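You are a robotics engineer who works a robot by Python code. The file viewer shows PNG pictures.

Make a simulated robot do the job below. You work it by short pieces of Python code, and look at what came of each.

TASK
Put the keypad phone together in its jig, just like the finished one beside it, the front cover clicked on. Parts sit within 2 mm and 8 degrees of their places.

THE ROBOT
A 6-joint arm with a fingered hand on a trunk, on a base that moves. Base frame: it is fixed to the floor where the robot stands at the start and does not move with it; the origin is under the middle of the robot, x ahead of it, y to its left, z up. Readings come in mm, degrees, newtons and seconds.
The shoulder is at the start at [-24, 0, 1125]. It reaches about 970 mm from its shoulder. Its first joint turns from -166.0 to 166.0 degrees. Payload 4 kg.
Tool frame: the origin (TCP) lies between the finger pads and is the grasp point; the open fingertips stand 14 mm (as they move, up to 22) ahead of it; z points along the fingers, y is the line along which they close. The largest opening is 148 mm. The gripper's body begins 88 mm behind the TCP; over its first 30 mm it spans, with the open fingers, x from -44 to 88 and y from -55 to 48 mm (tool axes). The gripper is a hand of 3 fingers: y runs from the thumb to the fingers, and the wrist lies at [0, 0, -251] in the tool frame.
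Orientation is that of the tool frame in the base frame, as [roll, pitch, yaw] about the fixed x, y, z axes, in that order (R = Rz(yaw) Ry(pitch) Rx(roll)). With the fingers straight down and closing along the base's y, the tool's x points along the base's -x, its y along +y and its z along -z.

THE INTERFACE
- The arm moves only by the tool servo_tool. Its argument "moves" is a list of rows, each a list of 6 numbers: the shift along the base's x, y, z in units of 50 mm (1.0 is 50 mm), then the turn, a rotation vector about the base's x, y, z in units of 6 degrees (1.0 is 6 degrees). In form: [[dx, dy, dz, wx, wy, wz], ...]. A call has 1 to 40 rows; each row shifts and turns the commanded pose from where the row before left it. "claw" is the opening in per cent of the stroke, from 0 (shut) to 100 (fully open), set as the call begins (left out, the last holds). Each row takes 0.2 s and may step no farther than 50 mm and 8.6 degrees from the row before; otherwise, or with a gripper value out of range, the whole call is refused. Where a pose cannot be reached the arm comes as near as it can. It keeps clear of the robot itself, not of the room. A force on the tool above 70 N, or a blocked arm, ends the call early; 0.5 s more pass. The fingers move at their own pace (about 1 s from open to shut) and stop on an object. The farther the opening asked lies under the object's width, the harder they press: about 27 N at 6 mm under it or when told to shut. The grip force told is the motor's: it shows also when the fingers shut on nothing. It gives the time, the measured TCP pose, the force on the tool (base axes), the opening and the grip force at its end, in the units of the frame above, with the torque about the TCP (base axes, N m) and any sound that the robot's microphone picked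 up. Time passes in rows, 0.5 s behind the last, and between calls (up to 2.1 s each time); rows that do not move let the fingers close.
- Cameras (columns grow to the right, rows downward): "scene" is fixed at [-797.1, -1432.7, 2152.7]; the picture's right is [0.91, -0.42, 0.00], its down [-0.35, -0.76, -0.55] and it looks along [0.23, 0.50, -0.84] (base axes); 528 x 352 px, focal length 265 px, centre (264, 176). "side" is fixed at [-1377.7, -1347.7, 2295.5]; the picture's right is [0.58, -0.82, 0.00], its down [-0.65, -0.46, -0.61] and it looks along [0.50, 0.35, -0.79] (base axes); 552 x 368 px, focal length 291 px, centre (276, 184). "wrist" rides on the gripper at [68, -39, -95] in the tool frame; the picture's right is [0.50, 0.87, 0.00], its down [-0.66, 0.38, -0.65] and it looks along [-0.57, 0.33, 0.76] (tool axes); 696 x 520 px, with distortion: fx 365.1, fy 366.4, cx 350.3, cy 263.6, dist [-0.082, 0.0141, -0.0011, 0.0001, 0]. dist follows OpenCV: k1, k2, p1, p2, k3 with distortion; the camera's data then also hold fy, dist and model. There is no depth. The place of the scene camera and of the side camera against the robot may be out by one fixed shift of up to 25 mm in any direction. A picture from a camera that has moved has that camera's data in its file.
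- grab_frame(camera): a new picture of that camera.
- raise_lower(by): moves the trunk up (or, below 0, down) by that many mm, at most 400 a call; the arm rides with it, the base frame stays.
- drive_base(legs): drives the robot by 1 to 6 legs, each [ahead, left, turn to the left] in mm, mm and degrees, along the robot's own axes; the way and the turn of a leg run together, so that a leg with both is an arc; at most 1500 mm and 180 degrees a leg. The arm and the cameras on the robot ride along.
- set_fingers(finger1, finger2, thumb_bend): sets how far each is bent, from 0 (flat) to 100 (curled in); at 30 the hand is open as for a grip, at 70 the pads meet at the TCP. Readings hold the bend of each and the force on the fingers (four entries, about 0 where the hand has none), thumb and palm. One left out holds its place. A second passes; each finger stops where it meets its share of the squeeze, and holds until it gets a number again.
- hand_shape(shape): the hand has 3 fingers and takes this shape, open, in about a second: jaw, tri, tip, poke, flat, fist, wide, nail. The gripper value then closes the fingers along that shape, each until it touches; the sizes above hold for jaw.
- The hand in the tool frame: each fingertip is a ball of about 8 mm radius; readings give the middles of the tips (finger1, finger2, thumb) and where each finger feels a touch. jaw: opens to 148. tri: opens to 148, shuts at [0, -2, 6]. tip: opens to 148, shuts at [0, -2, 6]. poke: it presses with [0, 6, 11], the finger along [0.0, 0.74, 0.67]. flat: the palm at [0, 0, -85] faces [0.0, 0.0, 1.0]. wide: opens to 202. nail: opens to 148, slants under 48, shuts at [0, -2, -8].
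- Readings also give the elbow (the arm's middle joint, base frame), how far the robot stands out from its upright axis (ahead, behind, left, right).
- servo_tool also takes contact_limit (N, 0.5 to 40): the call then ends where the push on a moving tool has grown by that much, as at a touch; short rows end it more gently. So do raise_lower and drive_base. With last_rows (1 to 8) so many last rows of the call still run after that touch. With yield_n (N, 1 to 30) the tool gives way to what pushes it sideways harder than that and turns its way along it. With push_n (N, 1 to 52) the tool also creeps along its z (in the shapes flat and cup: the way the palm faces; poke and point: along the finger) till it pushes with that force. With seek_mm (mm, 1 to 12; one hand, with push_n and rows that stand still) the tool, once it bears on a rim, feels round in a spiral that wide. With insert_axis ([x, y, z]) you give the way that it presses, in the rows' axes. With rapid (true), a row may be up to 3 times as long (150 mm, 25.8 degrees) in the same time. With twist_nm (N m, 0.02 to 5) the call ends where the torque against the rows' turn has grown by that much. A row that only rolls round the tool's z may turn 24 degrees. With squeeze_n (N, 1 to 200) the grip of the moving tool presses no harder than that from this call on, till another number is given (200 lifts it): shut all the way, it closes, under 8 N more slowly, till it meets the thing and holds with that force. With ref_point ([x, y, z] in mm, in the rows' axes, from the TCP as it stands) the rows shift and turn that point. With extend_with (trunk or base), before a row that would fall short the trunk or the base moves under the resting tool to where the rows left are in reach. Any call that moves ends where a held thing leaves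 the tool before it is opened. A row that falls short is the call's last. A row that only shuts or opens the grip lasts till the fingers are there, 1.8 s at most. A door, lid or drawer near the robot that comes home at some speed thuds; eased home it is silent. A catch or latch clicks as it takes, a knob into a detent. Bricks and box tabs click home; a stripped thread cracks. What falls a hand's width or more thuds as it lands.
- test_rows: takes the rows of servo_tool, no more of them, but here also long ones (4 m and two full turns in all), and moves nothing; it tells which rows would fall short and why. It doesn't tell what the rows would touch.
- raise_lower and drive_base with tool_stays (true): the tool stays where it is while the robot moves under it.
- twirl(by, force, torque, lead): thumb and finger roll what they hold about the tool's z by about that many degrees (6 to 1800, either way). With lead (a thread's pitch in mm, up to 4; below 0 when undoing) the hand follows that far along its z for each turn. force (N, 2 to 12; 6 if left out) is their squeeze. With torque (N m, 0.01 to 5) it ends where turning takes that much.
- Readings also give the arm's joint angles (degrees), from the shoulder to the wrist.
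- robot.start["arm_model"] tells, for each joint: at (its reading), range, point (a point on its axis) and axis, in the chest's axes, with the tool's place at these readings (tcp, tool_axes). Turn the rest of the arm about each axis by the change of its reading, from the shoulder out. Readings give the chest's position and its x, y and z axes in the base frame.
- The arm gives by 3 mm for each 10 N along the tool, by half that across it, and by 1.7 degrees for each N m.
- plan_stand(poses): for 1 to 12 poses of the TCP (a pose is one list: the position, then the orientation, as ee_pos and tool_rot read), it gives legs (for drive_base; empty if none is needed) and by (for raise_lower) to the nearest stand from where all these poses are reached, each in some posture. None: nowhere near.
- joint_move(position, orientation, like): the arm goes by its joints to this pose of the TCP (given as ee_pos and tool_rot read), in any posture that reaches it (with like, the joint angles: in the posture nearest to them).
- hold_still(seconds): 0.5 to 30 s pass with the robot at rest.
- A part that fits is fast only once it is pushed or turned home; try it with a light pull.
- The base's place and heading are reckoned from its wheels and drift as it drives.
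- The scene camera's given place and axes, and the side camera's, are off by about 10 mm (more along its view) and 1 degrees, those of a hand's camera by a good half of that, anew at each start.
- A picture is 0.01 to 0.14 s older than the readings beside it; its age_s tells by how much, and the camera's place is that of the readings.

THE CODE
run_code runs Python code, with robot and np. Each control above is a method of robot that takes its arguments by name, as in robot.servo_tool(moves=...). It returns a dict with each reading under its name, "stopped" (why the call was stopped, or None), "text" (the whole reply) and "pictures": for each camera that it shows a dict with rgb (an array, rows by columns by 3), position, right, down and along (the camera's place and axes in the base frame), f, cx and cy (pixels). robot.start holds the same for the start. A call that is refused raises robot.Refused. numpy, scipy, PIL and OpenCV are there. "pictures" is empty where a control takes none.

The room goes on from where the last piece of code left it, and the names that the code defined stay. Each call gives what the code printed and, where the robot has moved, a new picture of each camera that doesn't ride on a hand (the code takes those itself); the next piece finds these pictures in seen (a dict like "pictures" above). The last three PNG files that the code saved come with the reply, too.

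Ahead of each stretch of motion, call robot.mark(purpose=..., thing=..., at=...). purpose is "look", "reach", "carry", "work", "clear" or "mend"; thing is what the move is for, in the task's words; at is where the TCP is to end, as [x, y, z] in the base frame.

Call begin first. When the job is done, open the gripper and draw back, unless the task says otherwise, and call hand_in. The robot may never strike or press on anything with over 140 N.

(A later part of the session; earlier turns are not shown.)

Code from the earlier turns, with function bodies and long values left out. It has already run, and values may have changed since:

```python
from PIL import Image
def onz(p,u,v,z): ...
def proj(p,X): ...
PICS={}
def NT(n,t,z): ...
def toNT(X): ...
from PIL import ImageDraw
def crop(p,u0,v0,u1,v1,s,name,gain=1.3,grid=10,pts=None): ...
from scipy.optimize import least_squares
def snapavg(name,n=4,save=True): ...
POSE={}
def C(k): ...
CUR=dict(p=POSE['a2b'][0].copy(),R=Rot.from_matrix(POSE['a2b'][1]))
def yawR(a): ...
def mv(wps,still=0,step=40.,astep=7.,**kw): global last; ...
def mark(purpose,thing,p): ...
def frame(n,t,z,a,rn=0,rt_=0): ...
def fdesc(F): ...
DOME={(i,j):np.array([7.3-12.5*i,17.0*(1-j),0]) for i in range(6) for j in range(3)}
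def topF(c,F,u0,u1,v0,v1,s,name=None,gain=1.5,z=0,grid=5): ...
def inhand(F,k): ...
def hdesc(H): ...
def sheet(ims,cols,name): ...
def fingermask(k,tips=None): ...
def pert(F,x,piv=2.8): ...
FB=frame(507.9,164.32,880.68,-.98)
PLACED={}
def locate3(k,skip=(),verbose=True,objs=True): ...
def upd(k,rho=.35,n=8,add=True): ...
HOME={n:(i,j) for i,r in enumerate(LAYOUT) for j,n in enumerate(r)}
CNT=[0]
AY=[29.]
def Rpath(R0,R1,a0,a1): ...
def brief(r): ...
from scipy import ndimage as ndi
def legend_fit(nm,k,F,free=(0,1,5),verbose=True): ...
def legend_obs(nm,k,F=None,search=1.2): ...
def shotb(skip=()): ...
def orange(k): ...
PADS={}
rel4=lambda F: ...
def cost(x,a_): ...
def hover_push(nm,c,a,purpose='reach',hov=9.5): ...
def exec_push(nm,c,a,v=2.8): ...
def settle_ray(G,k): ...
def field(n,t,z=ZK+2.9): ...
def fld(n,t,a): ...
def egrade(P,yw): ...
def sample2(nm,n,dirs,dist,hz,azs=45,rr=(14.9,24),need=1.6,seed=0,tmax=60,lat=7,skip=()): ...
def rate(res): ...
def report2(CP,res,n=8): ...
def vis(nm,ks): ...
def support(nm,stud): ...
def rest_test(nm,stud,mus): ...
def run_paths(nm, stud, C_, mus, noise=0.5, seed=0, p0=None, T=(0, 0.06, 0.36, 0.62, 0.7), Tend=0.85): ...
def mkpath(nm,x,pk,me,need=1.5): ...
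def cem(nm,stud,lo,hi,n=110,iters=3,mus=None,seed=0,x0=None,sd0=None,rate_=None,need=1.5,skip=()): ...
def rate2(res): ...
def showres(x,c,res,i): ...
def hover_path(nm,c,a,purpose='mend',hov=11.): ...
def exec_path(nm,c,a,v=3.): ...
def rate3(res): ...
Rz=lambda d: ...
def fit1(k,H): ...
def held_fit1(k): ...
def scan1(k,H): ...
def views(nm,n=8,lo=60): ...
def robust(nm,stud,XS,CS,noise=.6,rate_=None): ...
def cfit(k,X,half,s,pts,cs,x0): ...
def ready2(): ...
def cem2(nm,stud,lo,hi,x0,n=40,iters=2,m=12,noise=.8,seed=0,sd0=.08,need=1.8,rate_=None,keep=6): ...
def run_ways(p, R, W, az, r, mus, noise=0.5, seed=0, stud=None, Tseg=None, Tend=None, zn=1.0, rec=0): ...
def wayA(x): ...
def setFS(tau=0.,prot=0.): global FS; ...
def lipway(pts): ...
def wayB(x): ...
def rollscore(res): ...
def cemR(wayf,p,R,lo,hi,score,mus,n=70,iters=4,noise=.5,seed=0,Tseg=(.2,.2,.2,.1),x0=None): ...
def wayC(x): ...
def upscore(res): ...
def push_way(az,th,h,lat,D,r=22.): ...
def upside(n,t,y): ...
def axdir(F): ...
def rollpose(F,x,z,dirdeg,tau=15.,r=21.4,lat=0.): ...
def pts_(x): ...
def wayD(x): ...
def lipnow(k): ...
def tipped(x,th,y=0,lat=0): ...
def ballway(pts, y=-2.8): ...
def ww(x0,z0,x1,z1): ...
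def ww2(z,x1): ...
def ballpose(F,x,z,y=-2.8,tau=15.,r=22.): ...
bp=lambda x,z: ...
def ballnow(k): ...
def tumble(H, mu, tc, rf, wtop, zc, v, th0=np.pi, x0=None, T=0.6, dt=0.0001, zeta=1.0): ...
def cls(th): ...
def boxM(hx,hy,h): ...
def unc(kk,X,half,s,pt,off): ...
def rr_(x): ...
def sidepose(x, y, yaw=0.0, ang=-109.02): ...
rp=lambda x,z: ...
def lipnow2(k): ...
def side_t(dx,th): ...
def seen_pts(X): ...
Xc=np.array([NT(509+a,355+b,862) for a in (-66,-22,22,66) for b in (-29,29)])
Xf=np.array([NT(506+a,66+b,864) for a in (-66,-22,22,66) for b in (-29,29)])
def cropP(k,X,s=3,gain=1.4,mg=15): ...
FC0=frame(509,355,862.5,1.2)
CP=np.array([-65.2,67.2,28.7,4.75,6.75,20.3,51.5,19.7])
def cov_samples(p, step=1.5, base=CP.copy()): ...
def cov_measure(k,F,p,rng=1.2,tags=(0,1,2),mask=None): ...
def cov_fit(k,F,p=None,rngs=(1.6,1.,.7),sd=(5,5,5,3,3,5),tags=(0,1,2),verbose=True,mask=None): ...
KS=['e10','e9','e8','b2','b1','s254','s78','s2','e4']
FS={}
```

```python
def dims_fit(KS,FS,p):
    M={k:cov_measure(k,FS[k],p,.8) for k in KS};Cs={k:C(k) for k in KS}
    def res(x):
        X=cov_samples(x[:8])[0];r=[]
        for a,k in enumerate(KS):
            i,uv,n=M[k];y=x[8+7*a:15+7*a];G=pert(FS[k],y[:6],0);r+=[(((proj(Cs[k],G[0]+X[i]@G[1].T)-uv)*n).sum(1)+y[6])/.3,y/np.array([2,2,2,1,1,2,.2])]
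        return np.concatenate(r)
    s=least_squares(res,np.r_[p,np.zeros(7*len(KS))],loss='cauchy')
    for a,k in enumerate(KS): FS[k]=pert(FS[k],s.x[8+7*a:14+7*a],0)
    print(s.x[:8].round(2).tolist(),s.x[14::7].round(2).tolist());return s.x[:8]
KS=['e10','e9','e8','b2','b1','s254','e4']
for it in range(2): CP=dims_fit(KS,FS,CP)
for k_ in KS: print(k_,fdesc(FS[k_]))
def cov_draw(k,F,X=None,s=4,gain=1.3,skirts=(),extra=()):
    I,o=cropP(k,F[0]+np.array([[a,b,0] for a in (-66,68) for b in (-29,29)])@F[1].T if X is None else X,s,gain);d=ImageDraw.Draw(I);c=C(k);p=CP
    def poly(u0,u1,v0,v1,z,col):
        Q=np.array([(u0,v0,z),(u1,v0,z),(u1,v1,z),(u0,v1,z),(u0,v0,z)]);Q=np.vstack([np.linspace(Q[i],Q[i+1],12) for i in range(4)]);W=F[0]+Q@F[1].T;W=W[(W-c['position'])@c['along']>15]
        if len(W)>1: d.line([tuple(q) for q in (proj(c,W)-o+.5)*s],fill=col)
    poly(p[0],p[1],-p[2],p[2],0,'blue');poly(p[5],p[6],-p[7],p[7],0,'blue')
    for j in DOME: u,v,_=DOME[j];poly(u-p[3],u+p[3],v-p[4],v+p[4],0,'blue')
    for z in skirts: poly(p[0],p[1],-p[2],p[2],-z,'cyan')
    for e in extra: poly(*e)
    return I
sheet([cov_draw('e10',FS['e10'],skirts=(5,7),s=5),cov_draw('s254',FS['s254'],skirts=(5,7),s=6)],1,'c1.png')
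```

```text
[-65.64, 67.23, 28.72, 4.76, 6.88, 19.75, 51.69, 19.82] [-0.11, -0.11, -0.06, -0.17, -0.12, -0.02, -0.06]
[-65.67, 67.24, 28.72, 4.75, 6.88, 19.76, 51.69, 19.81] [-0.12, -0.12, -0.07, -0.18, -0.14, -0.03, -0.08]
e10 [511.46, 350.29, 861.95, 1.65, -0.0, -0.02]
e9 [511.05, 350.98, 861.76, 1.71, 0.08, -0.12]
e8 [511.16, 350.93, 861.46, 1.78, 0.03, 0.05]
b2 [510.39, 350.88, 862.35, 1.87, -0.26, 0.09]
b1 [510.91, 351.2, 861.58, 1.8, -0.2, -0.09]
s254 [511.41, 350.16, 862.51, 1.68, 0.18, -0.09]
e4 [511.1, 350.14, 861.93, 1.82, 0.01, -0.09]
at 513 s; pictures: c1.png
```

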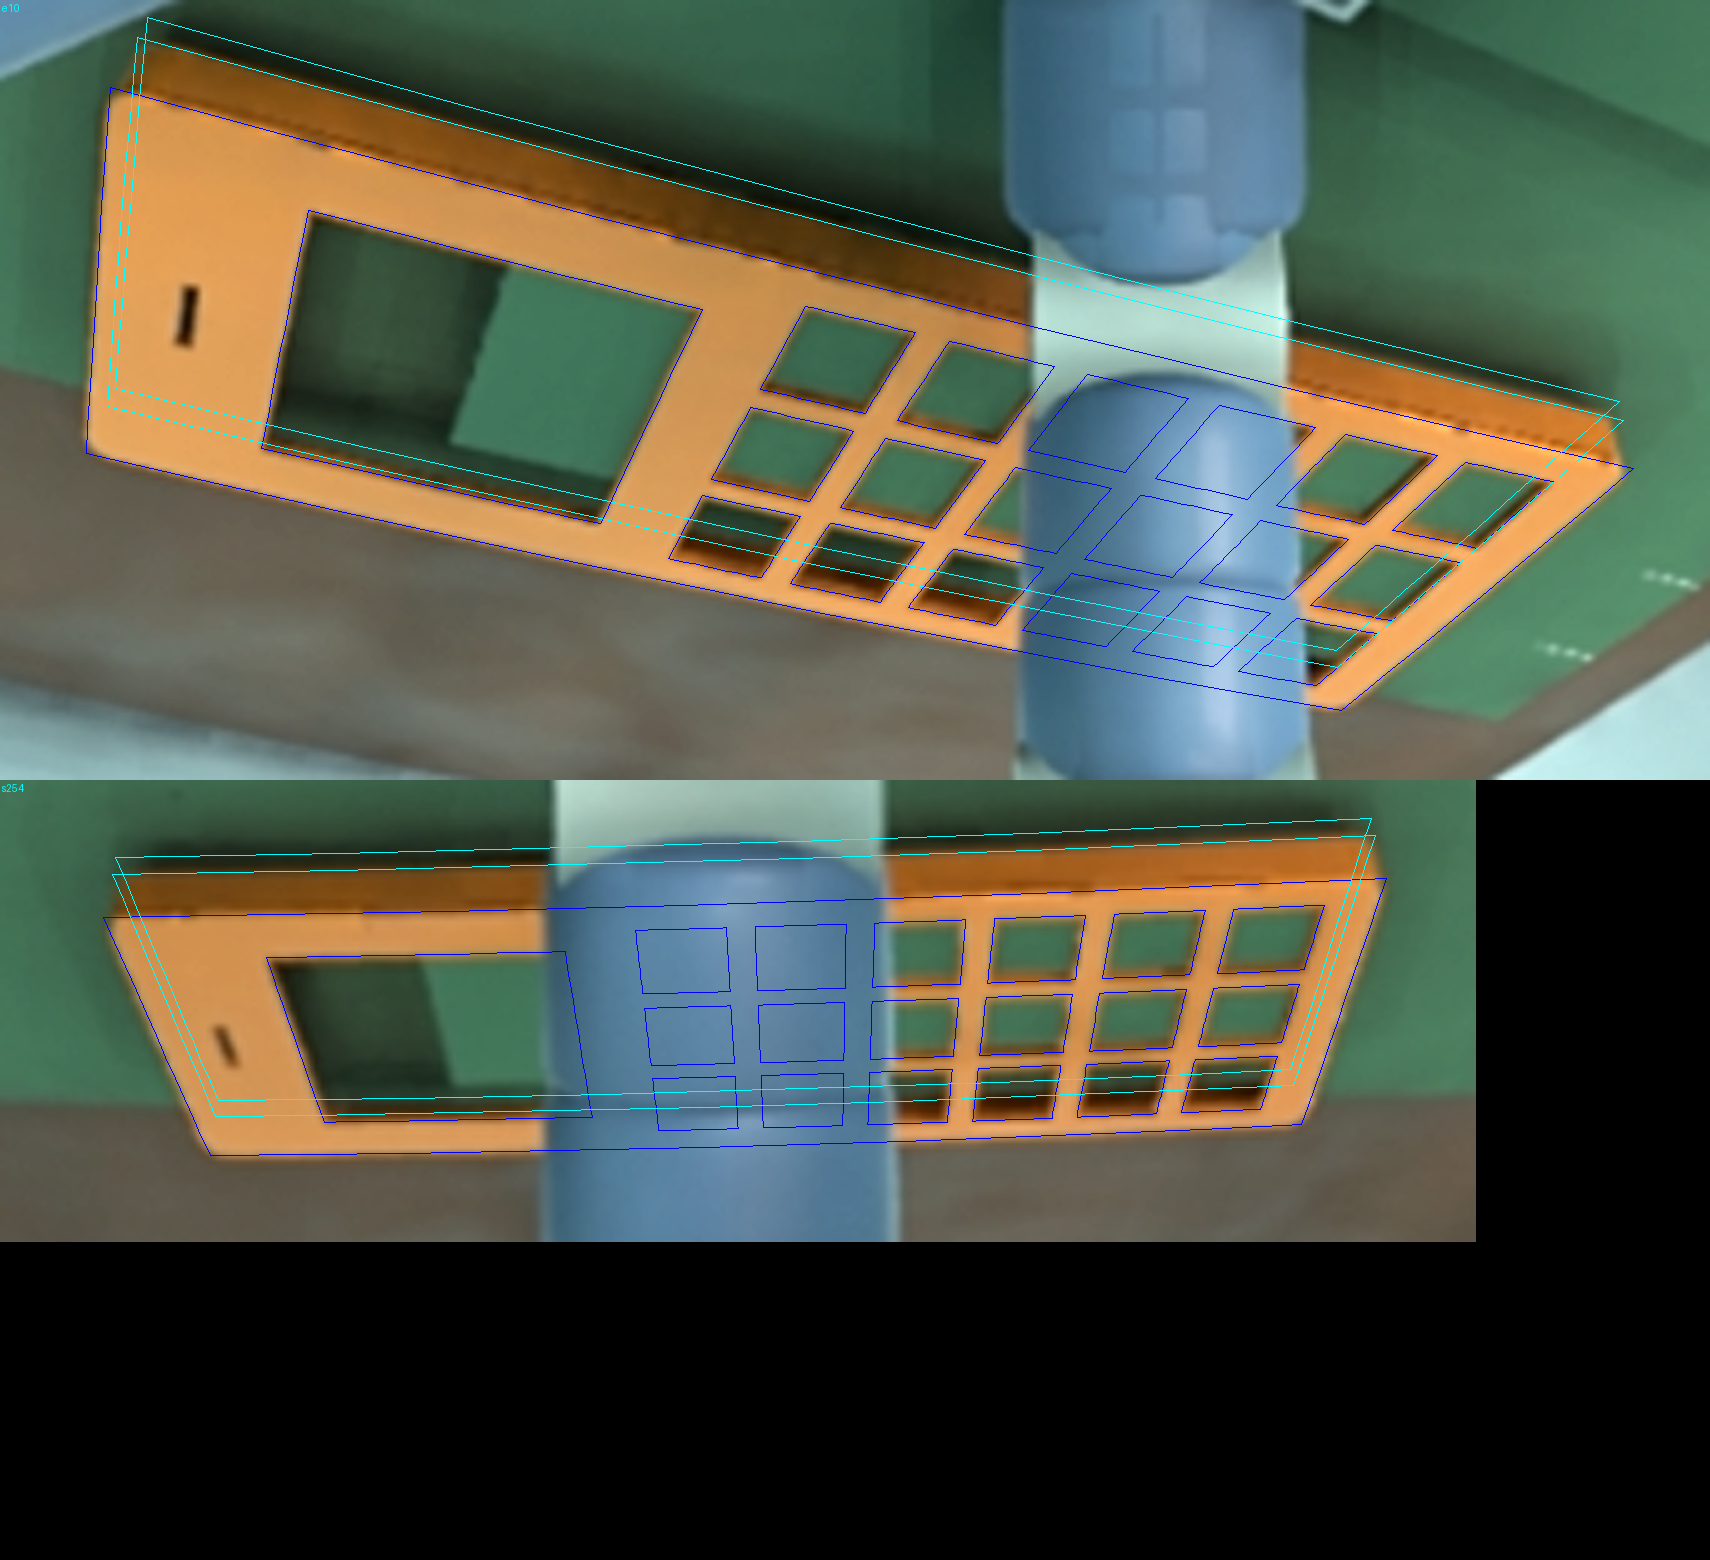

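```python
for k_ in ('b1','b2','b3','b4','b5','b6','e1','e2','e8','e10'): print(k_,toNT(POSE[k_][0]).round(1),PICS[k_]['tips'].tolist())
print({n:(toNT(X).round(1),sg) for n,(X,sg) in PADS.items()})
FF={}
for k_ in ('s203','s124','s142','s188','s14','s28'):
    best=None
    for du in (-2,0,2):
      for dv in (-2,0,2):
        G=frame(505.5+du,66+dv,864.5,0);G=cov_fit(k_,G,verbose=False,sd=(5,5,2,.5,.5,4),tags=(0,1),rngs=(3,2,1.2,.8));n_=len(cov_measure(k_,G,CP,.4,tags=(0,1))[0])
        if best is None or n_>best[0]: best=(n_,G)
    FF[k_]=cov_fit(k_,best[1],sd=(5,5,2,.5,.5,3),tags=(0,1))
sheet([cov_draw('s203',FF['s203'],skirts=(5,),s=5,gain=1.),cov_draw('s188',FF['s188'],skirts=(5,),s=5,gain=1.)],1,'c1.png')
```

```text
b1 [493.5 269.  924.8] [[45.2, 25.9, 5.6], [-45.2, 25.2, 6.3], [-0.2, -57.0, 5.9]]
b2 [497.9 275.1 870.9] [[21.7, 17.1, 3.7], [-23.1, 19.0, 3.6], [-0.2, -46.4, 6.0]]
b3 [511.4 179.9 890.2] [[21.8, 16.3, 4.0], [-25.0, 15.4, 3.6], [-0.1, -47.8, 5.6]]
b4 [509.8 181.2 882.1] [[21.8, 16.3, 4.0], [-25.0, 15.4, 3.6], [-0.1, -47.8, 5.6]]
b5 [509.9 181.2 880.8] [[48.2, 28.0, 5.9], [-46.6, 27.9, 5.9], [0.1, -54.7, 4.8]]
b6 [511.4 180.7 927.7] [[48.2, 28.0, 5.9], [-46.6, 27.9, 5.9], [0.1, -54.7, 4.8]]
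e1 [603.2 260.8 902.1] [[17.8, 9.3, -8.6], [-17.2, 9.8, -9.6], [-0.1, -26.4, -8.9]]
e2 [585.1 245.7 881.5] [[26.1, 15.2, 5.7], [-29.9, 17.2, 5.4], [-0.1, -10.9, 5.6]]
e8 [551.9 249.9 873.9] [[21.2, 13.4, 6.8], [-22.2, 15.2, 5.7], [-0.7, 1.0, -2.5]]
e10 [524.8 258.3 867.7] [[24.7, 14.8, 5.9], [-22.8, 11.5, 5.9], [-0.7, -25.7, 5.1]]
{'gL': (array([451.4, 197.3, 872.8]), 1), 'gR': (array([565.8, 195.1, 873.1]), -1)}
s203 [505.14, 65.58, 865.04, -1.07, -0.07, 0.23] n 251 mad 0.09 bias -0.18 sd [0.11, 0.25, 0.2, 0.16, 0.2, 0.24]
s124 [505.65, 65.44, 864.81, -0.89, -0.05, 0.13] n 264 mad 0.09 bias -0.22 sd [0.11, 0.24, 0.18, 0.17, 0.19, 0.23]
s142 [505.61, 65.42, 864.68, -0.95, -0.04, 0.14] n 244 mad 0.08 bias -0.2 sd [0.12, 0.32, 0.19, 0.18, 0.19, 0.27]
s188 [505.44, 65.53, 865.04, -0.99, -0.24, 0.24] n 248 mad 0.09 bias -0.18 sd [0.12, 0.32, 0.19, 0.17, 0.19, 0.28]
s14 [505.56, 65.92, 864.74, -0.77, -0.07, -0.0] n 122 mad 0.06 bias -0.37 sd [0.33, 0.96, 0.78, 0.33, 0.35, 0.51]
s28 [505.81, 64.63, 863.91, -0.84, -0.24, 0.13] n 150 mad 0.09 bias -0.33 sd [0.19, 1.93, 1.4, 0.54, 0.35, 0.52]
at 513 s; pictures: c1.png
```

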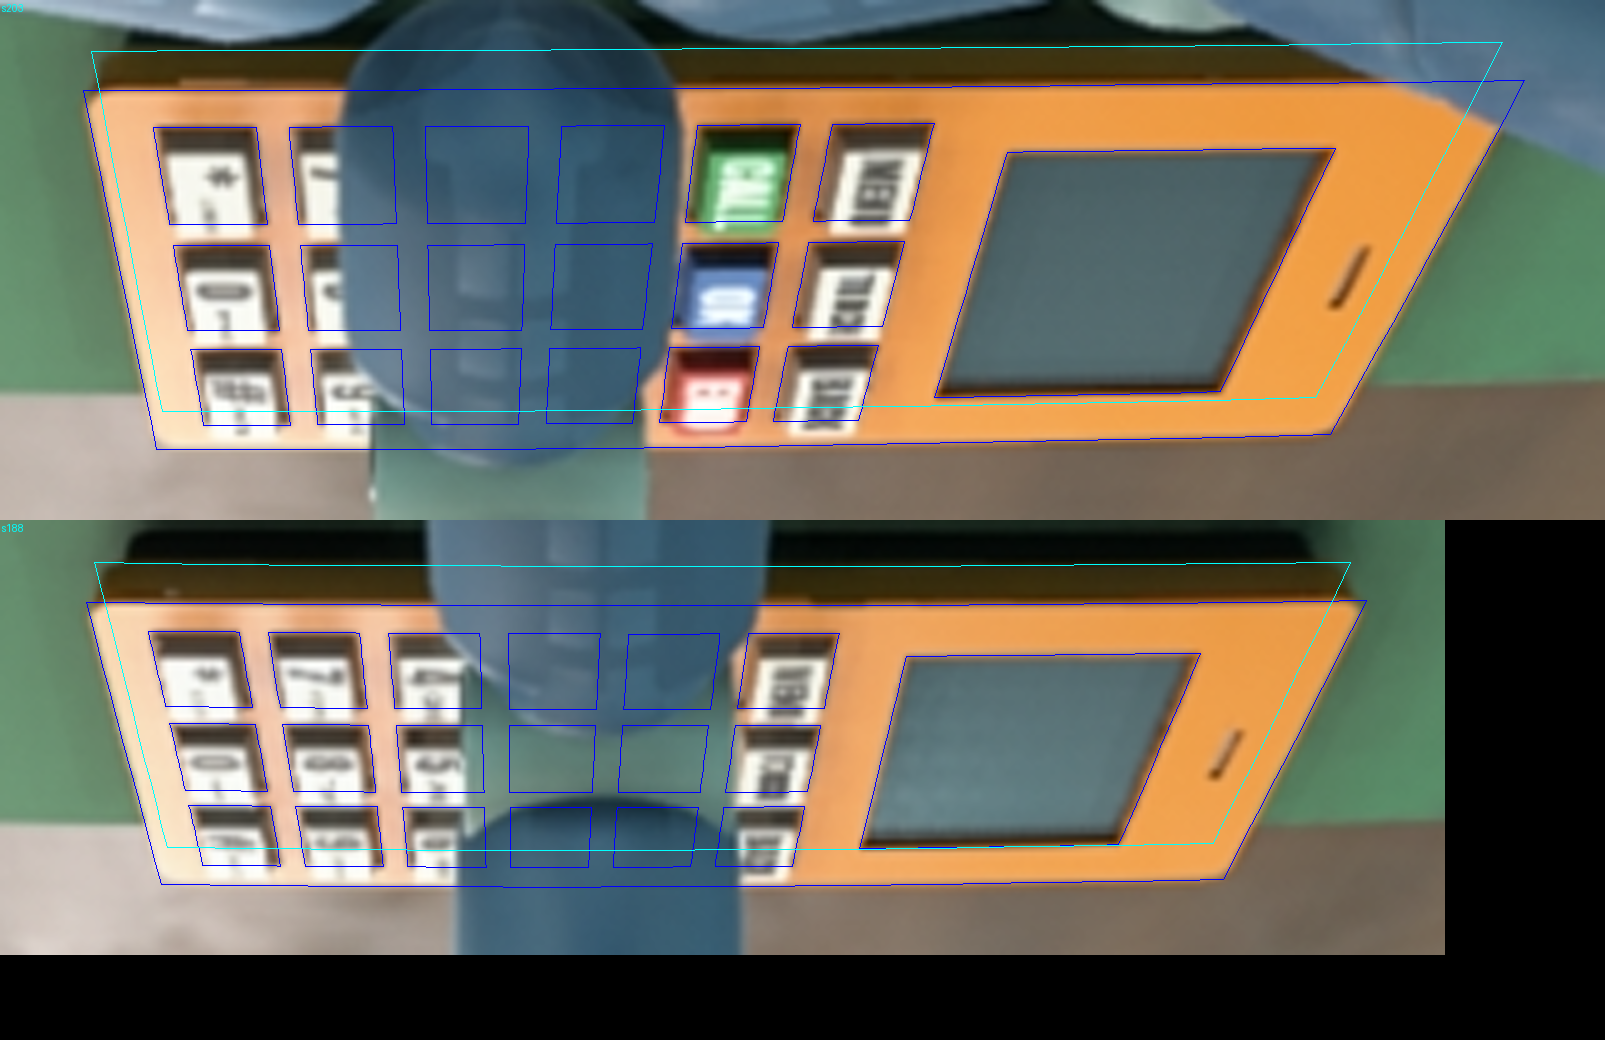

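```python
def key_heights(k,F,names,h0=2.,verbose=True):
    # height of key tops over the cover face, assuming centred keys
    out={}
    for nm in names:
        best=None
        for h in np.arange(h0-1.5,h0+1.6,.5):
            G=(F[0]+F[1]@(DOME[HOME[nm]]+[0,0,h-5.7]),F[1])
            import io,contextlib
            b=io.StringIO()
            try:
                with contextlib.redirect_stdout(b): G2=legend_fit(nm,k,G,free=(0,2))
                s=b.getvalue();r=float(s.split('rms')[1].split()[0]);n=int(s.split(' n ')[1].split()[0])
            except Exception as ex: continue
            d=(G2[0]-F[0])@F[1]-DOME[HOME[nm]]+[0,0,5.7]
            if n>900 and abs(d[0])<1.3 and abs(d[2]-h0)<3 and(best is None or r<best[0]): best=(r,d)
        if best: out[nm]=best[1]
    if verbose: print(k,{n:(round(d[0],2),round(d[2],2)) for n,d in out.items()})
    return out
for k_ in ('s203','s124','s188','s142'): key_heights(k_,FF[k_],['MENU','TORCH','BACK','*','0','#','7','8','9'])
```

```text
s203 {'MENU': (np.float64(-0.1), np.float64(2.62)), 'TORCH': (np.float64(0.08), np.float64(2.52)), 'BACK': (np.float64(-0.04), np.float64(2.46)), '*': (np.float64(0.1), np.float64(2.6)), '0': (np.float64(0.01), np.float64(2.55)), '#': (np.float64(0.16), np.float64(2.85)), '9': (np.float64(-0.91), np.float64(4.42))}
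s124 {'MENU': (np.float64(-0.11), np.float64(2.65)), 'TORCH': (np.float64(0.08), np.float64(2.54)), 'BACK': (np.float64(-0.03), np.float64(2.48)), '*': (np.float64(0.09), np.float64(2.7)), '0': (np.float64(0.06), np.float64(2.67)), '#': (np.float64(0.12), np.float64(2.83)), '7': (np.float64(0.05), np.float64(2.69)), '8': (np.float64(0.23), np.float64(2.83)), '9': (np.float64(0.45), np.float64(4.26))}
s188 {'MENU': (np.float64(-0.03), np.float64(2.47)), 'TORCH': (np.float64(0.14), np.float64(2.23)), 'BACK': (np.float64(-0.13), np.float64(2.09)), '*': (np.float64(0.06), np.float64(2.61)), '0': (np.float64(-0.02), np.float64(2.51)), '#': (np.float64(0.98), np.float64(4.54)), '7': (np.float64(0.06), np.float64(2.63)), '8': (np.float64(0.17), np.float64(2.69)), '9': (np.float64(0.4), np.float64(4.23))}
s142 {'TORCH': (np.float64(-0.16), np.float64(2.13)), '*': (np.float64(0.05), np.float64(2.64)), '0': (np.float64(-0.06), np.float64(2.6)), '#': (np.float64(0.37), np.float64(3.03)), '7': (np.float64(0.07), np.float64(2.67)), '8': (np.float64(0.17), np.float64(2.77)), '9': (np.float64(0.47), np.float64(4.28))}
at 513 s; pictures: none, as the robot has not moved
```

```python
FC=frame(511.2,350.5,861.9,1.76)
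Rc_=yawR(1.76);Pg=FC[0]+FC[1]@[0.8,13.7,0];Pg[2]=866.8
mark('reach','front cover',Pg)
P0=CUR['p'].copy();Rs_=Rpath(CUR['R'],yawR(32),AY[0],32.)
P1=NT(512,203,940)
wps=[(P0+[0,0,8],CUR['R'],50)]+[(P0+[0,0,8]+(P1-P0-[0,0,8])*np.array([s**1.5,s**1.5,s]),Rs_(s),50) for s in (.25,.5,.75,1.)]
mv(wps,still=0,claw=45,squeeze_n=200);AY[0]=32.
last=robot.hand_shape(shape='jaw');brief(last)
k=shotb();upd(k)
Xb=FB[0]+np.array([[a,b,3] for a in (-66,68) for b in (-30,30)])@FB[1].T
I,o=cropP(k,Xb,4,1.3);I.save('c1.png')
topF(C(k),FB,-70,70,-34,34,10,'c2.png',gain=1.3,z=6.15)
```

```text
t 514.0  ee [508.9 201.8 941.5] F [-0.5, 0.8, 0.7] gap 66.3 ff [0.0, 0.1, 0.0] tips [[35.8, 19.8, 3.6], [-35.8, 19.2, 2.7], [-0.2, -41.0, 3.5]] touch None j6 -107.4 
t 514.9  ee [509.2 201.8 941.5] F [-0.3, 0.9, -0.5] gap 140.6 ff [0.0, 0.0, 0.0] tips [[70.1, 39.8, 6.3], [-69.8, 41.0, 6.0], [0.0, -81.6, 5.7]] touch None j6 -107.7 
body loc s255 [509.92, 202.75, 941.28] moved [-0.08, -0.32, 0.37] rot [-0.02, 0.0, -0.03] sd [0.11, 0.12, 0.16] 7:0.3 BACK:0.4 2:0.1 TORCH:0.1 8:0.1 5:0.0 *:0.0 CALL:0.2 4:0.3 1:0.3 MENU:0.1
resid [-1.94 -0.38  1.  ]
at 515 s; pictures: scene, side, c1.png, c2.png
```

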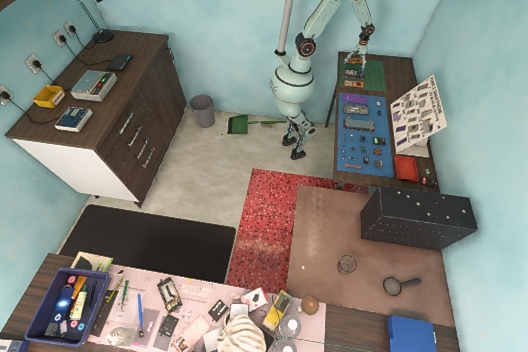

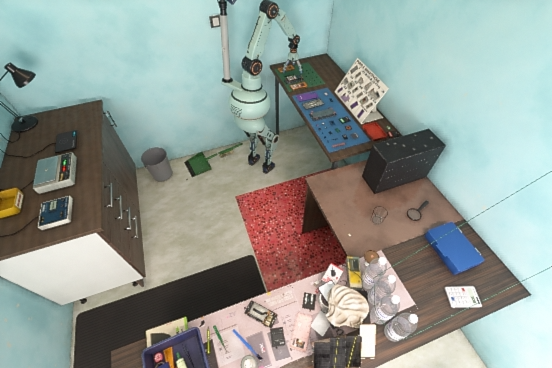

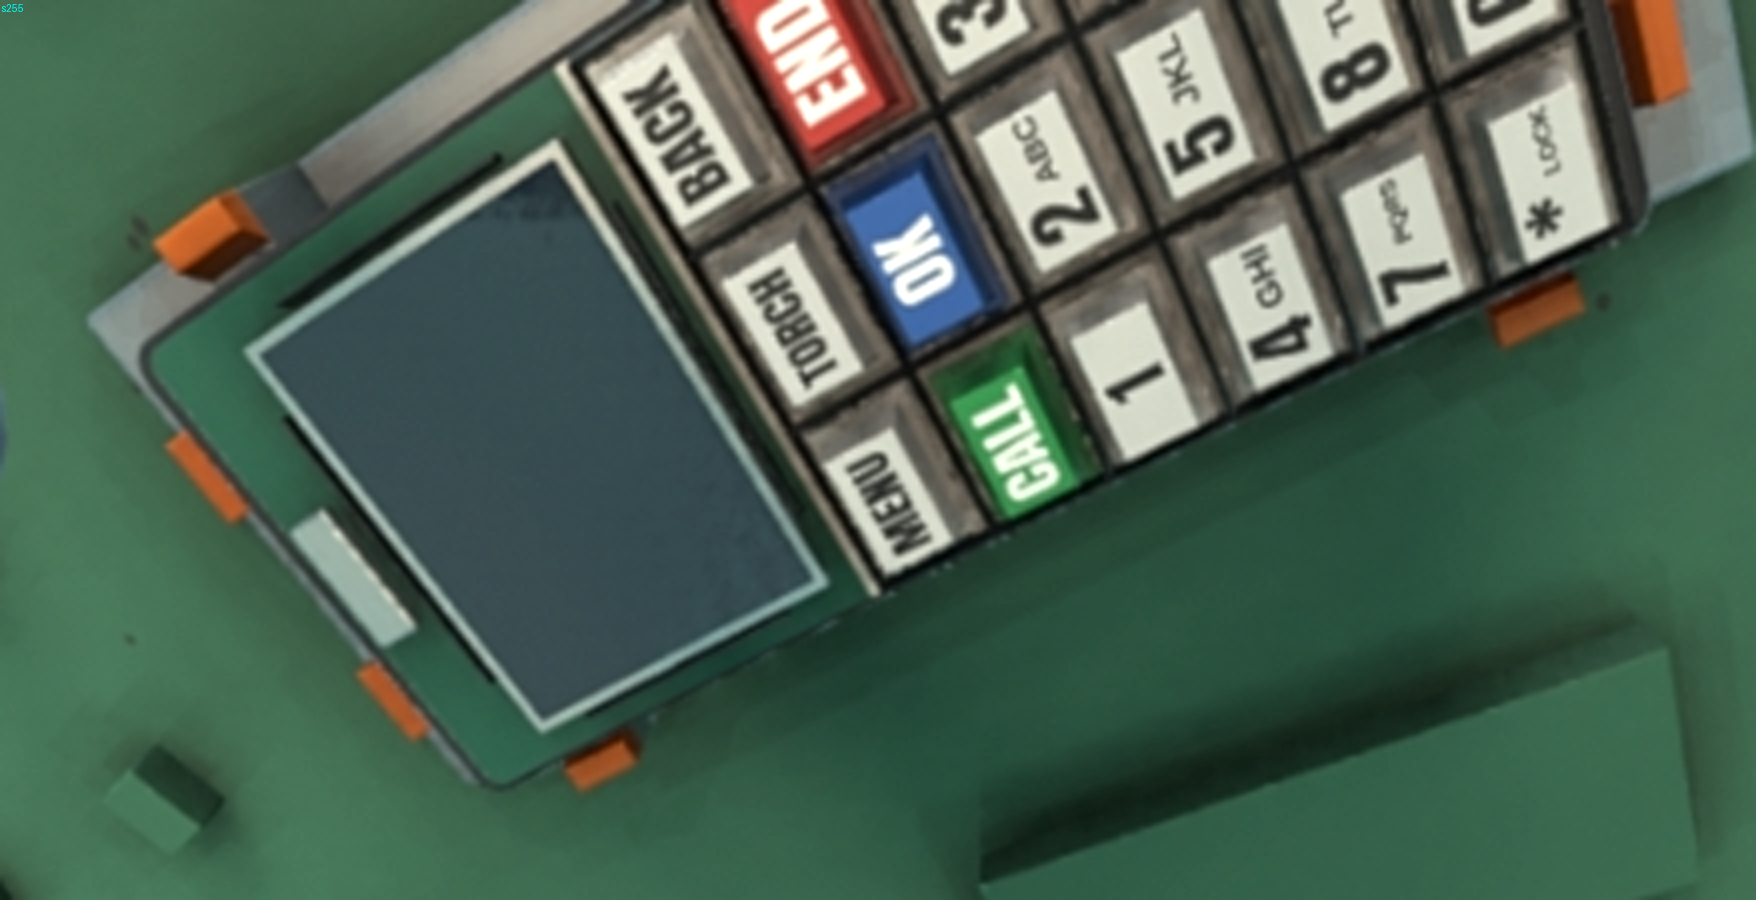

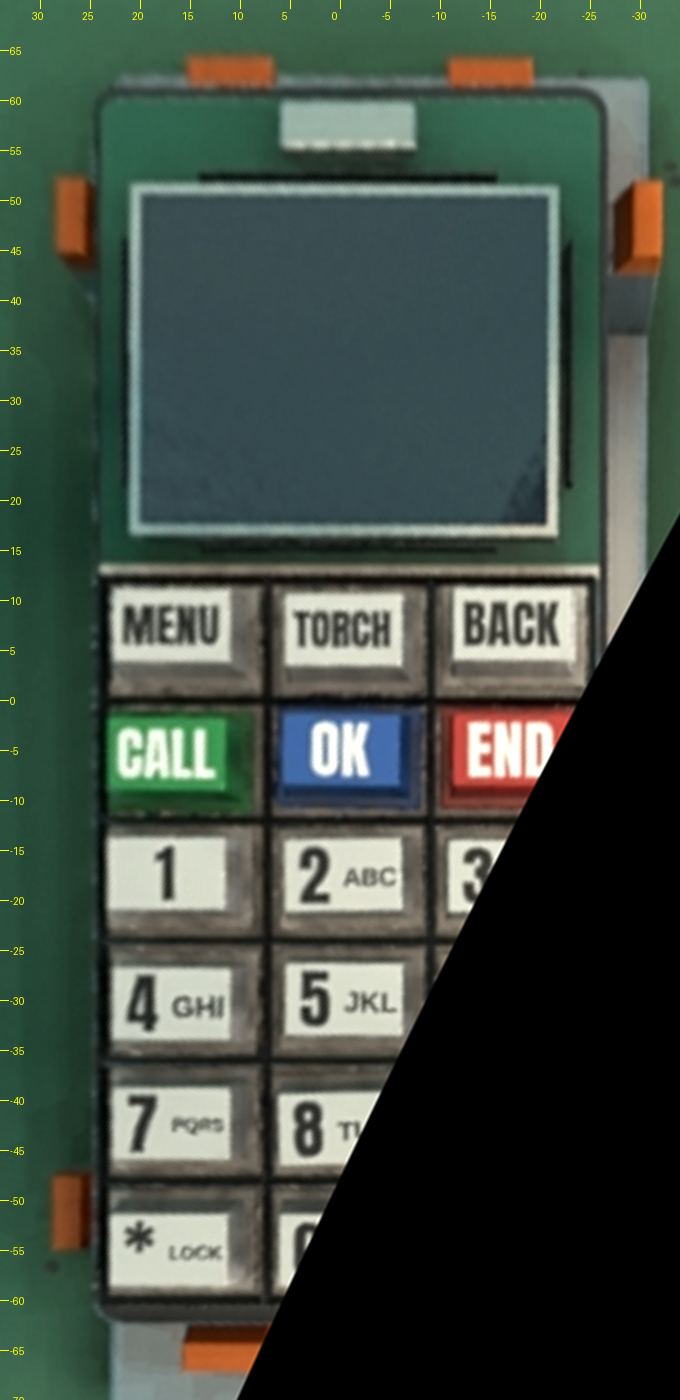

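```python
Image.fromarray(np.clip(PICS[k]['rgb']*1.3,0,255).astype(np.uint8)).resize((1392,1040),Image.LANCZOS).save('c1.png')
Xd=FB[0]+np.array([[a,b,2] for a in (18,54) for b in (-21,21)])@FB[1].T
L=[q for q in seen_pts(Xd) if q[1]==4 and q[0][0]=='s' and int(q[0][1:])>10];print(L)
print(cov_fit(k,FC,sd=(5,5,3,1,1,3)) and '')
```

```text
[('s11', 4, 114, -90), ('s12', 4, 112, -91), ('s13', 4, 112, -91), ('s14', 4, 121, -91), ('s15', 4, 127, -31), ('s16', 4, 127, -31), ('s17', 4, 129, -31), ('s18', 4, 128, -31), ('s19', 4, 128, -31), ('s20', 4, 125, -31), ('s21', 4, 126, -31), ('s22', 4, 134, -31), ('s26', 4, 107, -149), ('s27', 4, 104, -149), ('s28', 4, 114, -149), ('s43', 4, 120, 28), ('s44', 4, 117, 29), ('s45', 4, 126, 29), ('s53', 4, 136, 64), ('s71', 4, 116, 59), ('s72', 4, 113, 59), ('s73', 4, 114, 59), ('s74', 4, 113, 59), ('s75', 4, 113, 59), ('s76', 4, 112, 59), ('s77', 4, 122, 59), ('s81', 4, 129, -121), ('s82', 4, 127, -121), ('s83', 4, 127, -121), ('s84', 4, 127, -121), ('s85', 4, 127, -121), ('s86', 4, 127, -121), ('s87', 4, 126, -121), ('s88', 4, 134, -121), ('s93', 4, 147, 59), ('s94', 4, 147, 59), ('s95', 4, 146, 59), ('s96', 4, 154, 59), ('s115', 4, 112, -121), ('s116', 4, 113, -121), ('s117', 4, 113, -121), ('s118', 4, 111, -121), ('s119', 4, 112, -121), ('s120', 4, 112, -121), ('s121', 4, 111, -121), ('s122', 4, 111, -121), ('s123', 4, 111, -121), ('s124', 4, 120, -121), ('s125', 4, 184, -125), ('s139', 4, 125, -121), ('s140', 4, 124, -121), ('s141', 4, 124, -121), ('s142', 4, 133, -121), ('s147', 4, 193, 70), ('s151', 4, 119, 59), ('s152', 4, 116, 59), ('s153', 4, 125, 59), ('s154', 4, 236, 63), ('s155', 4, 241, 63), ('s156', 4, 239, 63), ('s157', 4, 238, 63), ('s158', 4, 238, 63), ('s159', 4, 238, 63), ('s160', 4, 239, 63), ('s161', 4, 211, 63), ('s162',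 4, 211, 63), ('s163', 4, 206, 63), ('s179', 4, 132, -120), ('s180', 4, 130, -120), ('s181', 4, 130, -120), ('s182', 4, 130, -120), ('s183', 4, 132, -120), ('s184', 4, 130, -120), ('s185', 4, 130, -120), ('s186', 4, 130, -120), ('s187', 4, 131, -120), ('s188', 4, 138, -120), ('s189', 4, 182, -160), ('s190', 4, 178, -161), ('s191', 4, 171, -161), ('s194', 4, 169, -161), ('s195', 4, 170, -161), ('s196', 4, 171, -161), ('s203', 4, 127, -121), ('s213', 4, 143, 59), ('s214', 4, 140, 59), ('s215', 4, 140, 59), ('s216', 4, 140, 59), ('s217', 4, 147, 59), ('s245', 4, 105, 59), ('s246', 4, 100, 59), ('s247', 4, 100, 59), ('s248', 4, 100, 59), ('s249', 4, 100, 59), ('s250', 4, 101, 59), ('s251', 4, 100, 59), ('s252', 4, 100, 59), ('s253', 4, 100, 59), ('s254', 4, 110, 59), ('s255', 4, 153, 32)]
s255 [511.2, 350.15, 862.57, 1.76, 0.05, -0.02] n 691 mad 0.09 bias -0.04 sd [0.05, 0.29, 0.22, 0.18, 0.15, 0.17]
at 515 s; pictures: c1.png
```

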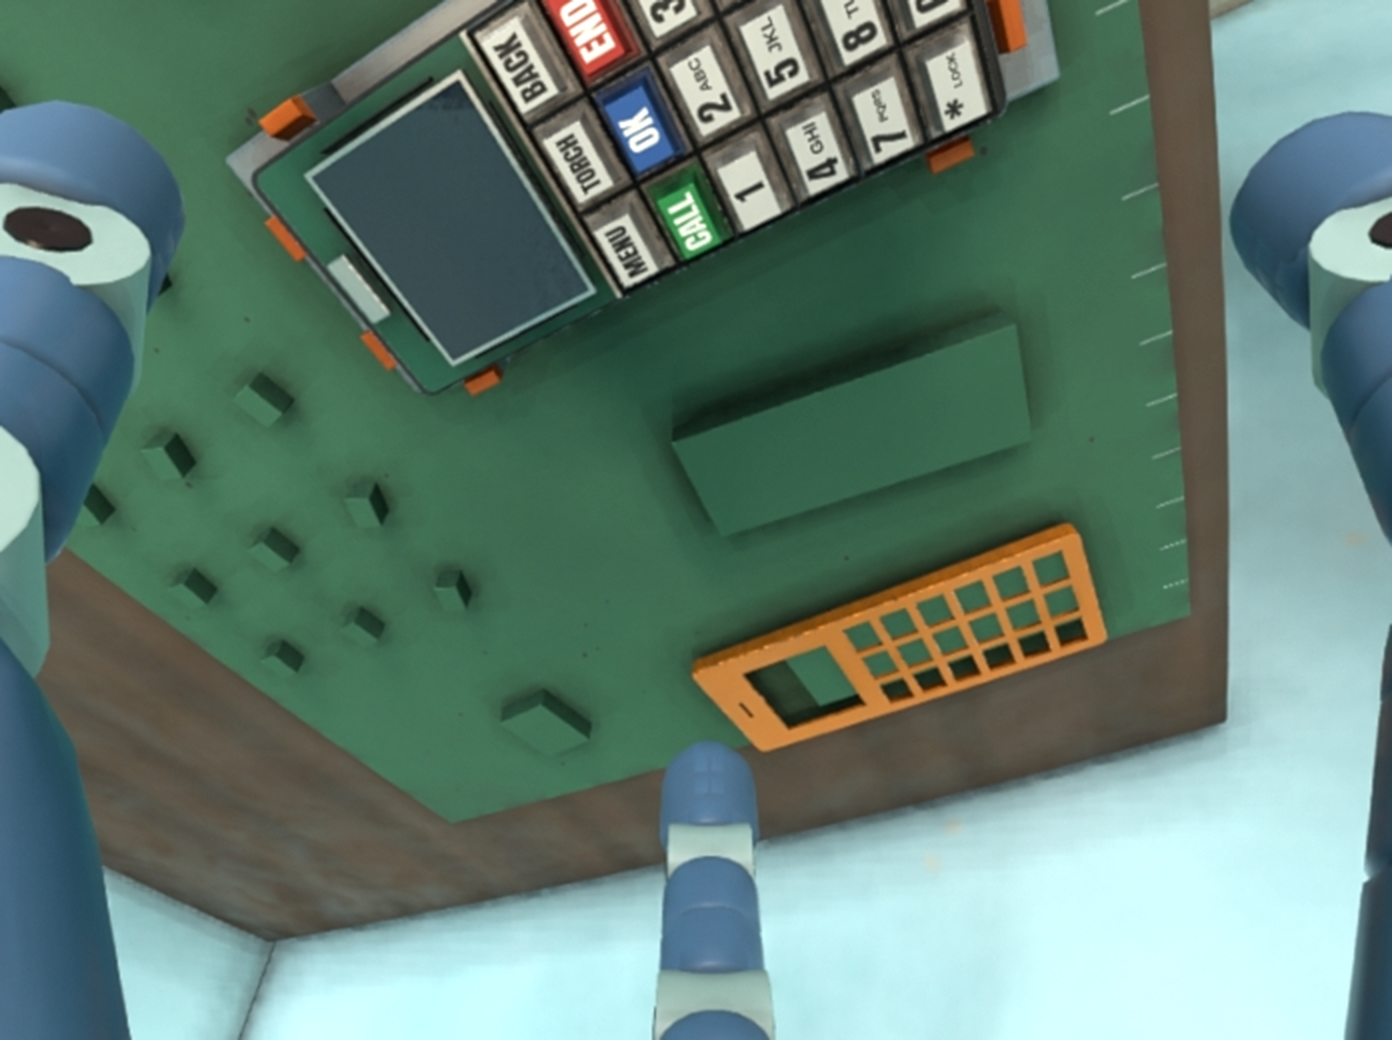

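```python
c=C(k)
for uv in ((613,360),(400,415),(137,470)): print(toNT(onz(c,np.array(uv,float),850.4)) if True else 0)
sheet([topF(C(q),FB,12,66,-30,30,9,gain=1.3,z=1.9) for q in ('s255','s188','s22')],3,'c1.png')
```

```text
Traceback (most recent call last):
  File "code503", line 2, in <module>
    for uv in ((613,360),(400,415),(137,470)): print(toNT(onz(c,np.array(uv,float),850.4)) if True else 0)
                                                          ~~~^^^^^^^^^^^^^^^^^^^^^^^^^^^^
TypeError: onz() missing 1 required positional argument: 'z'
at 515 s; pictures: none, as the robot has not moved
```

```python
for uv in ((613,360),(400,415),(137,470)): print(toNT(onz(c,uv[0],uv[1],850.4)))
sheet([topF(C(q),FB,12,66,-30,30,9,gain=1.3,z=1.9) for q in ('s255','s188','s22')],3,'c1.png')
```

```text
[400.2 477.9 850.4]
[597.6 474.  850.4]
[974.8 467.1 850.4]
at 515 s; pictures: c1.png
```

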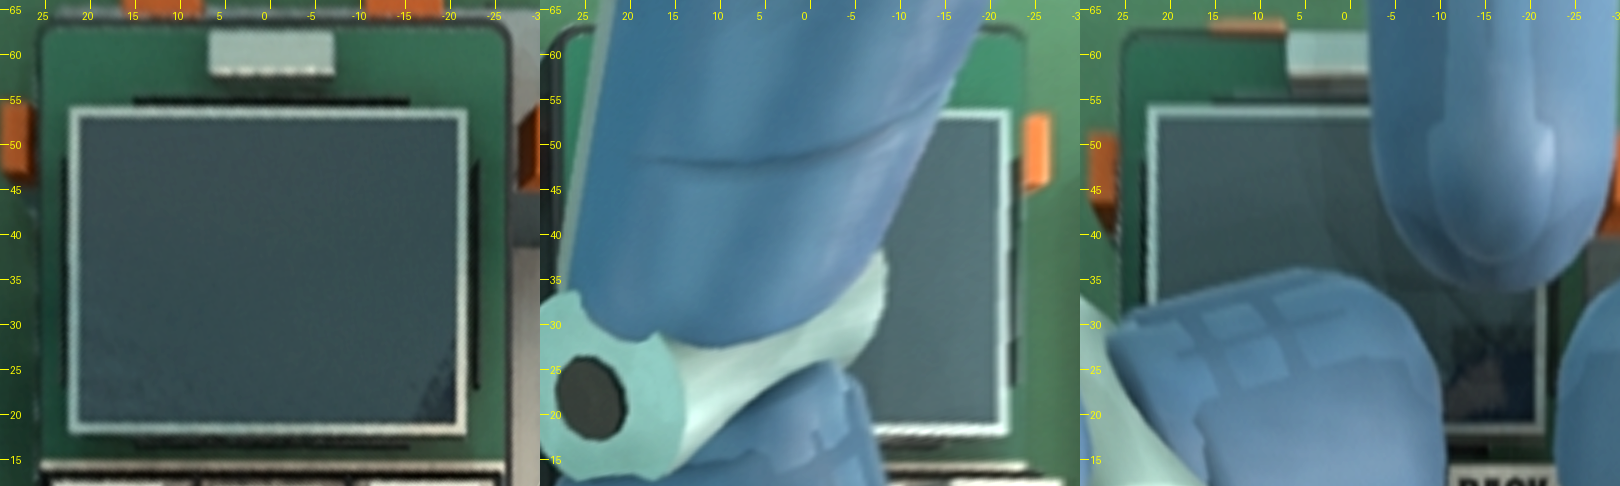

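```python
sheet([topF(C(q),FB,-64,16,-30,30,9,gain=1.3,z=6.15) for q in ('s254','s217','s203')],3,'c1.png')
for nm in PLACED:
    r=[]
    for q in ('s254','s255'):
        try:
            o=legend_obs(nm,q)
            if o is not None: r.append((q,(o[1]-proj(C(q),o[0])[0]).round(1).tolist()))
        except Exception as ex: pass
    print(nm,r)
```

```text
END [('s254', [0.8, -0.9]), ('s255', [0.0, -0.9])]
7 [('s255', [0.3, 0.2])]
BACK [('s254', [0.0, 0.3]), ('s255', [0.1, 0.4])]
2 [('s254', [0.3, -0.1]), ('s255', [0.1, -0.1])]
TORCH [('s254', [-0.1, -0.2]), ('s255', [-0.1, -0.0])]
8 [('s254', [-0.1, -0.1]), ('s255', [-0.0, 0.1])]
OK []
5 [('s254', [0.0, -0.1]), ('s255', [-0.0, -0.0])]
# [('s254', [-0.1, 0.2])]
* [('s255', [0.0, -0.0])]
3 [('s254', [-1.3, -0.1])]
0 [('s254', [0.1, -0.0])]
CALL [('s255', [-0.1, 0.1])]
4 [('s255', [-0.2, -0.2])]
1 [('s255', [0.0, -0.3])]
6 [('s254', [0.0, 0.9])]
9 [('s254', [0.2, -0.2])]
MENU [('s254', [0.2, -0.0]), ('s255', [0.0, -0.1])]
at 515 s; pictures: c1.png
```

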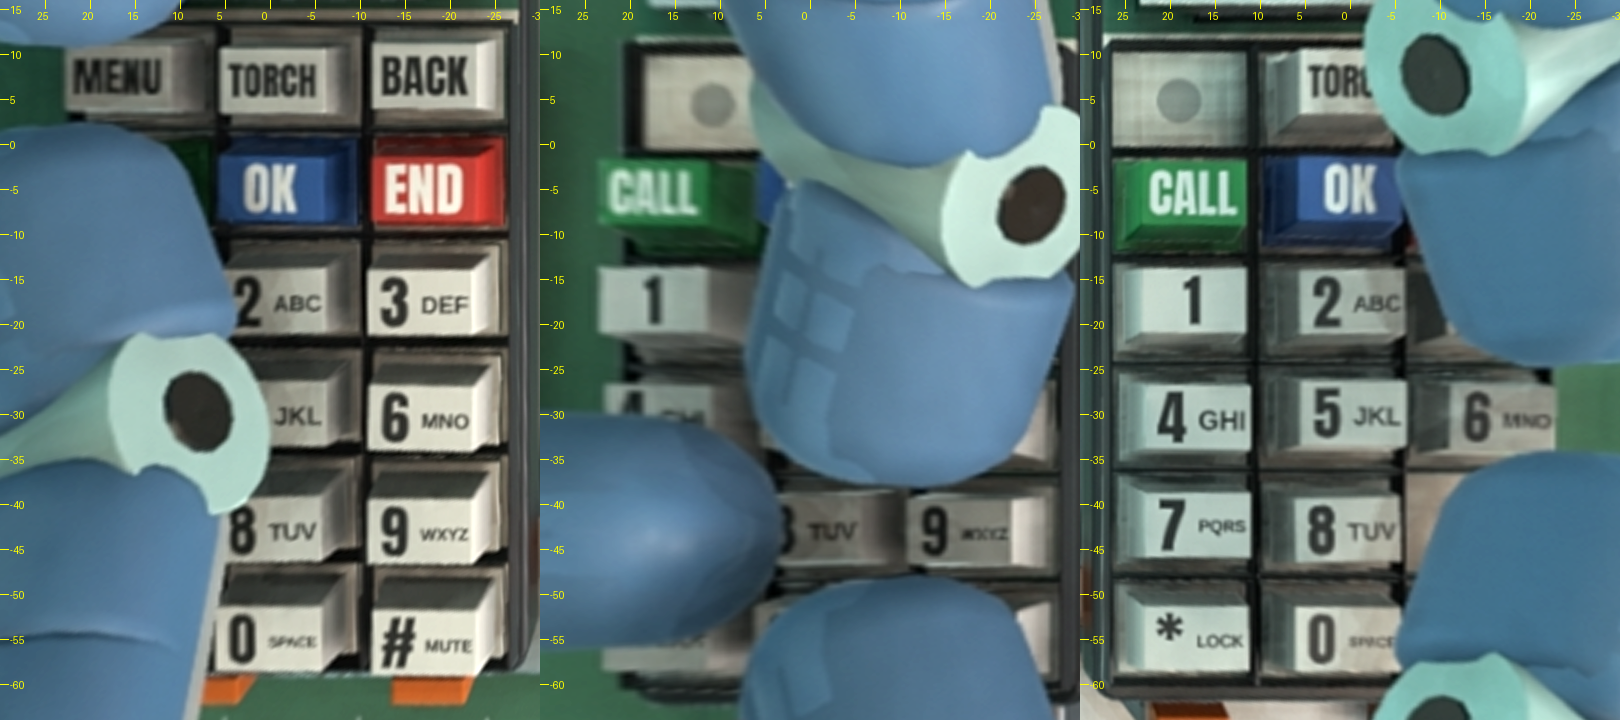

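```python
Pg=FC[0]+FC[1]@[0.8,12.3,0];Pg[2]=866.8
mark('reach','front cover',Pg)
P0=CUR['p'].copy();P1=Pg+[0,0,15];Rs_=Rpath(CUR['R'],Rc_,AY[0],1.76)
S_=np.array([.06,.2,.4,.6,.78,.91,.98,1.,1.]);Z_=np.array([.0,.05,.15,.3,.48,.66,.82,.94,1.])
wps=[(P0+(P1-P0)*np.array([s,s,z]),Rs_(s),50) for s,z in zip(S_,Z_)]
mv(wps,still=1,claw=67,squeeze_n=200);AY[0]=1.76
CNT[0]+=1;k='s%d'%CNT[0];snapavg(k,n=3,save=False);locate3(k)
G=cov_fit(k,FC,sd=(5,5,3,1,1,3));print(hdesc(inhand(G,k)))
cov_draw(k,G,skirts=(5,),s=3).save('c1.png')
```

```text
t 517.0  ee [512.5 363.5 880.3] F [0.7, -0.1, 0.4] gap 97.6 ff [0.0, 0.0, 0.1] tips [[49.2, 28.5, 6.2], [-48.6, 28.1, 5.8], [-0.2, -58.3, 6.0]] touch None j6 -55.0 
loc s256 [512.92 363.22 880.41] d [-0.35 -0.19  0.66] sd [0.4  0.3  0.38] 4 bad []
s256 [510.98, 351.39, 861.5, 1.83, -0.31, -0.16] n 628 mad 0.17 bias -0.21 sd [0.04, 0.04, 0.09, 0.22, 0.09, 0.06]
[2.34, -11.77, 18.9, -0.05, -0.33, -0.1]
at 517 s; pictures: scene, side, c1.png
```

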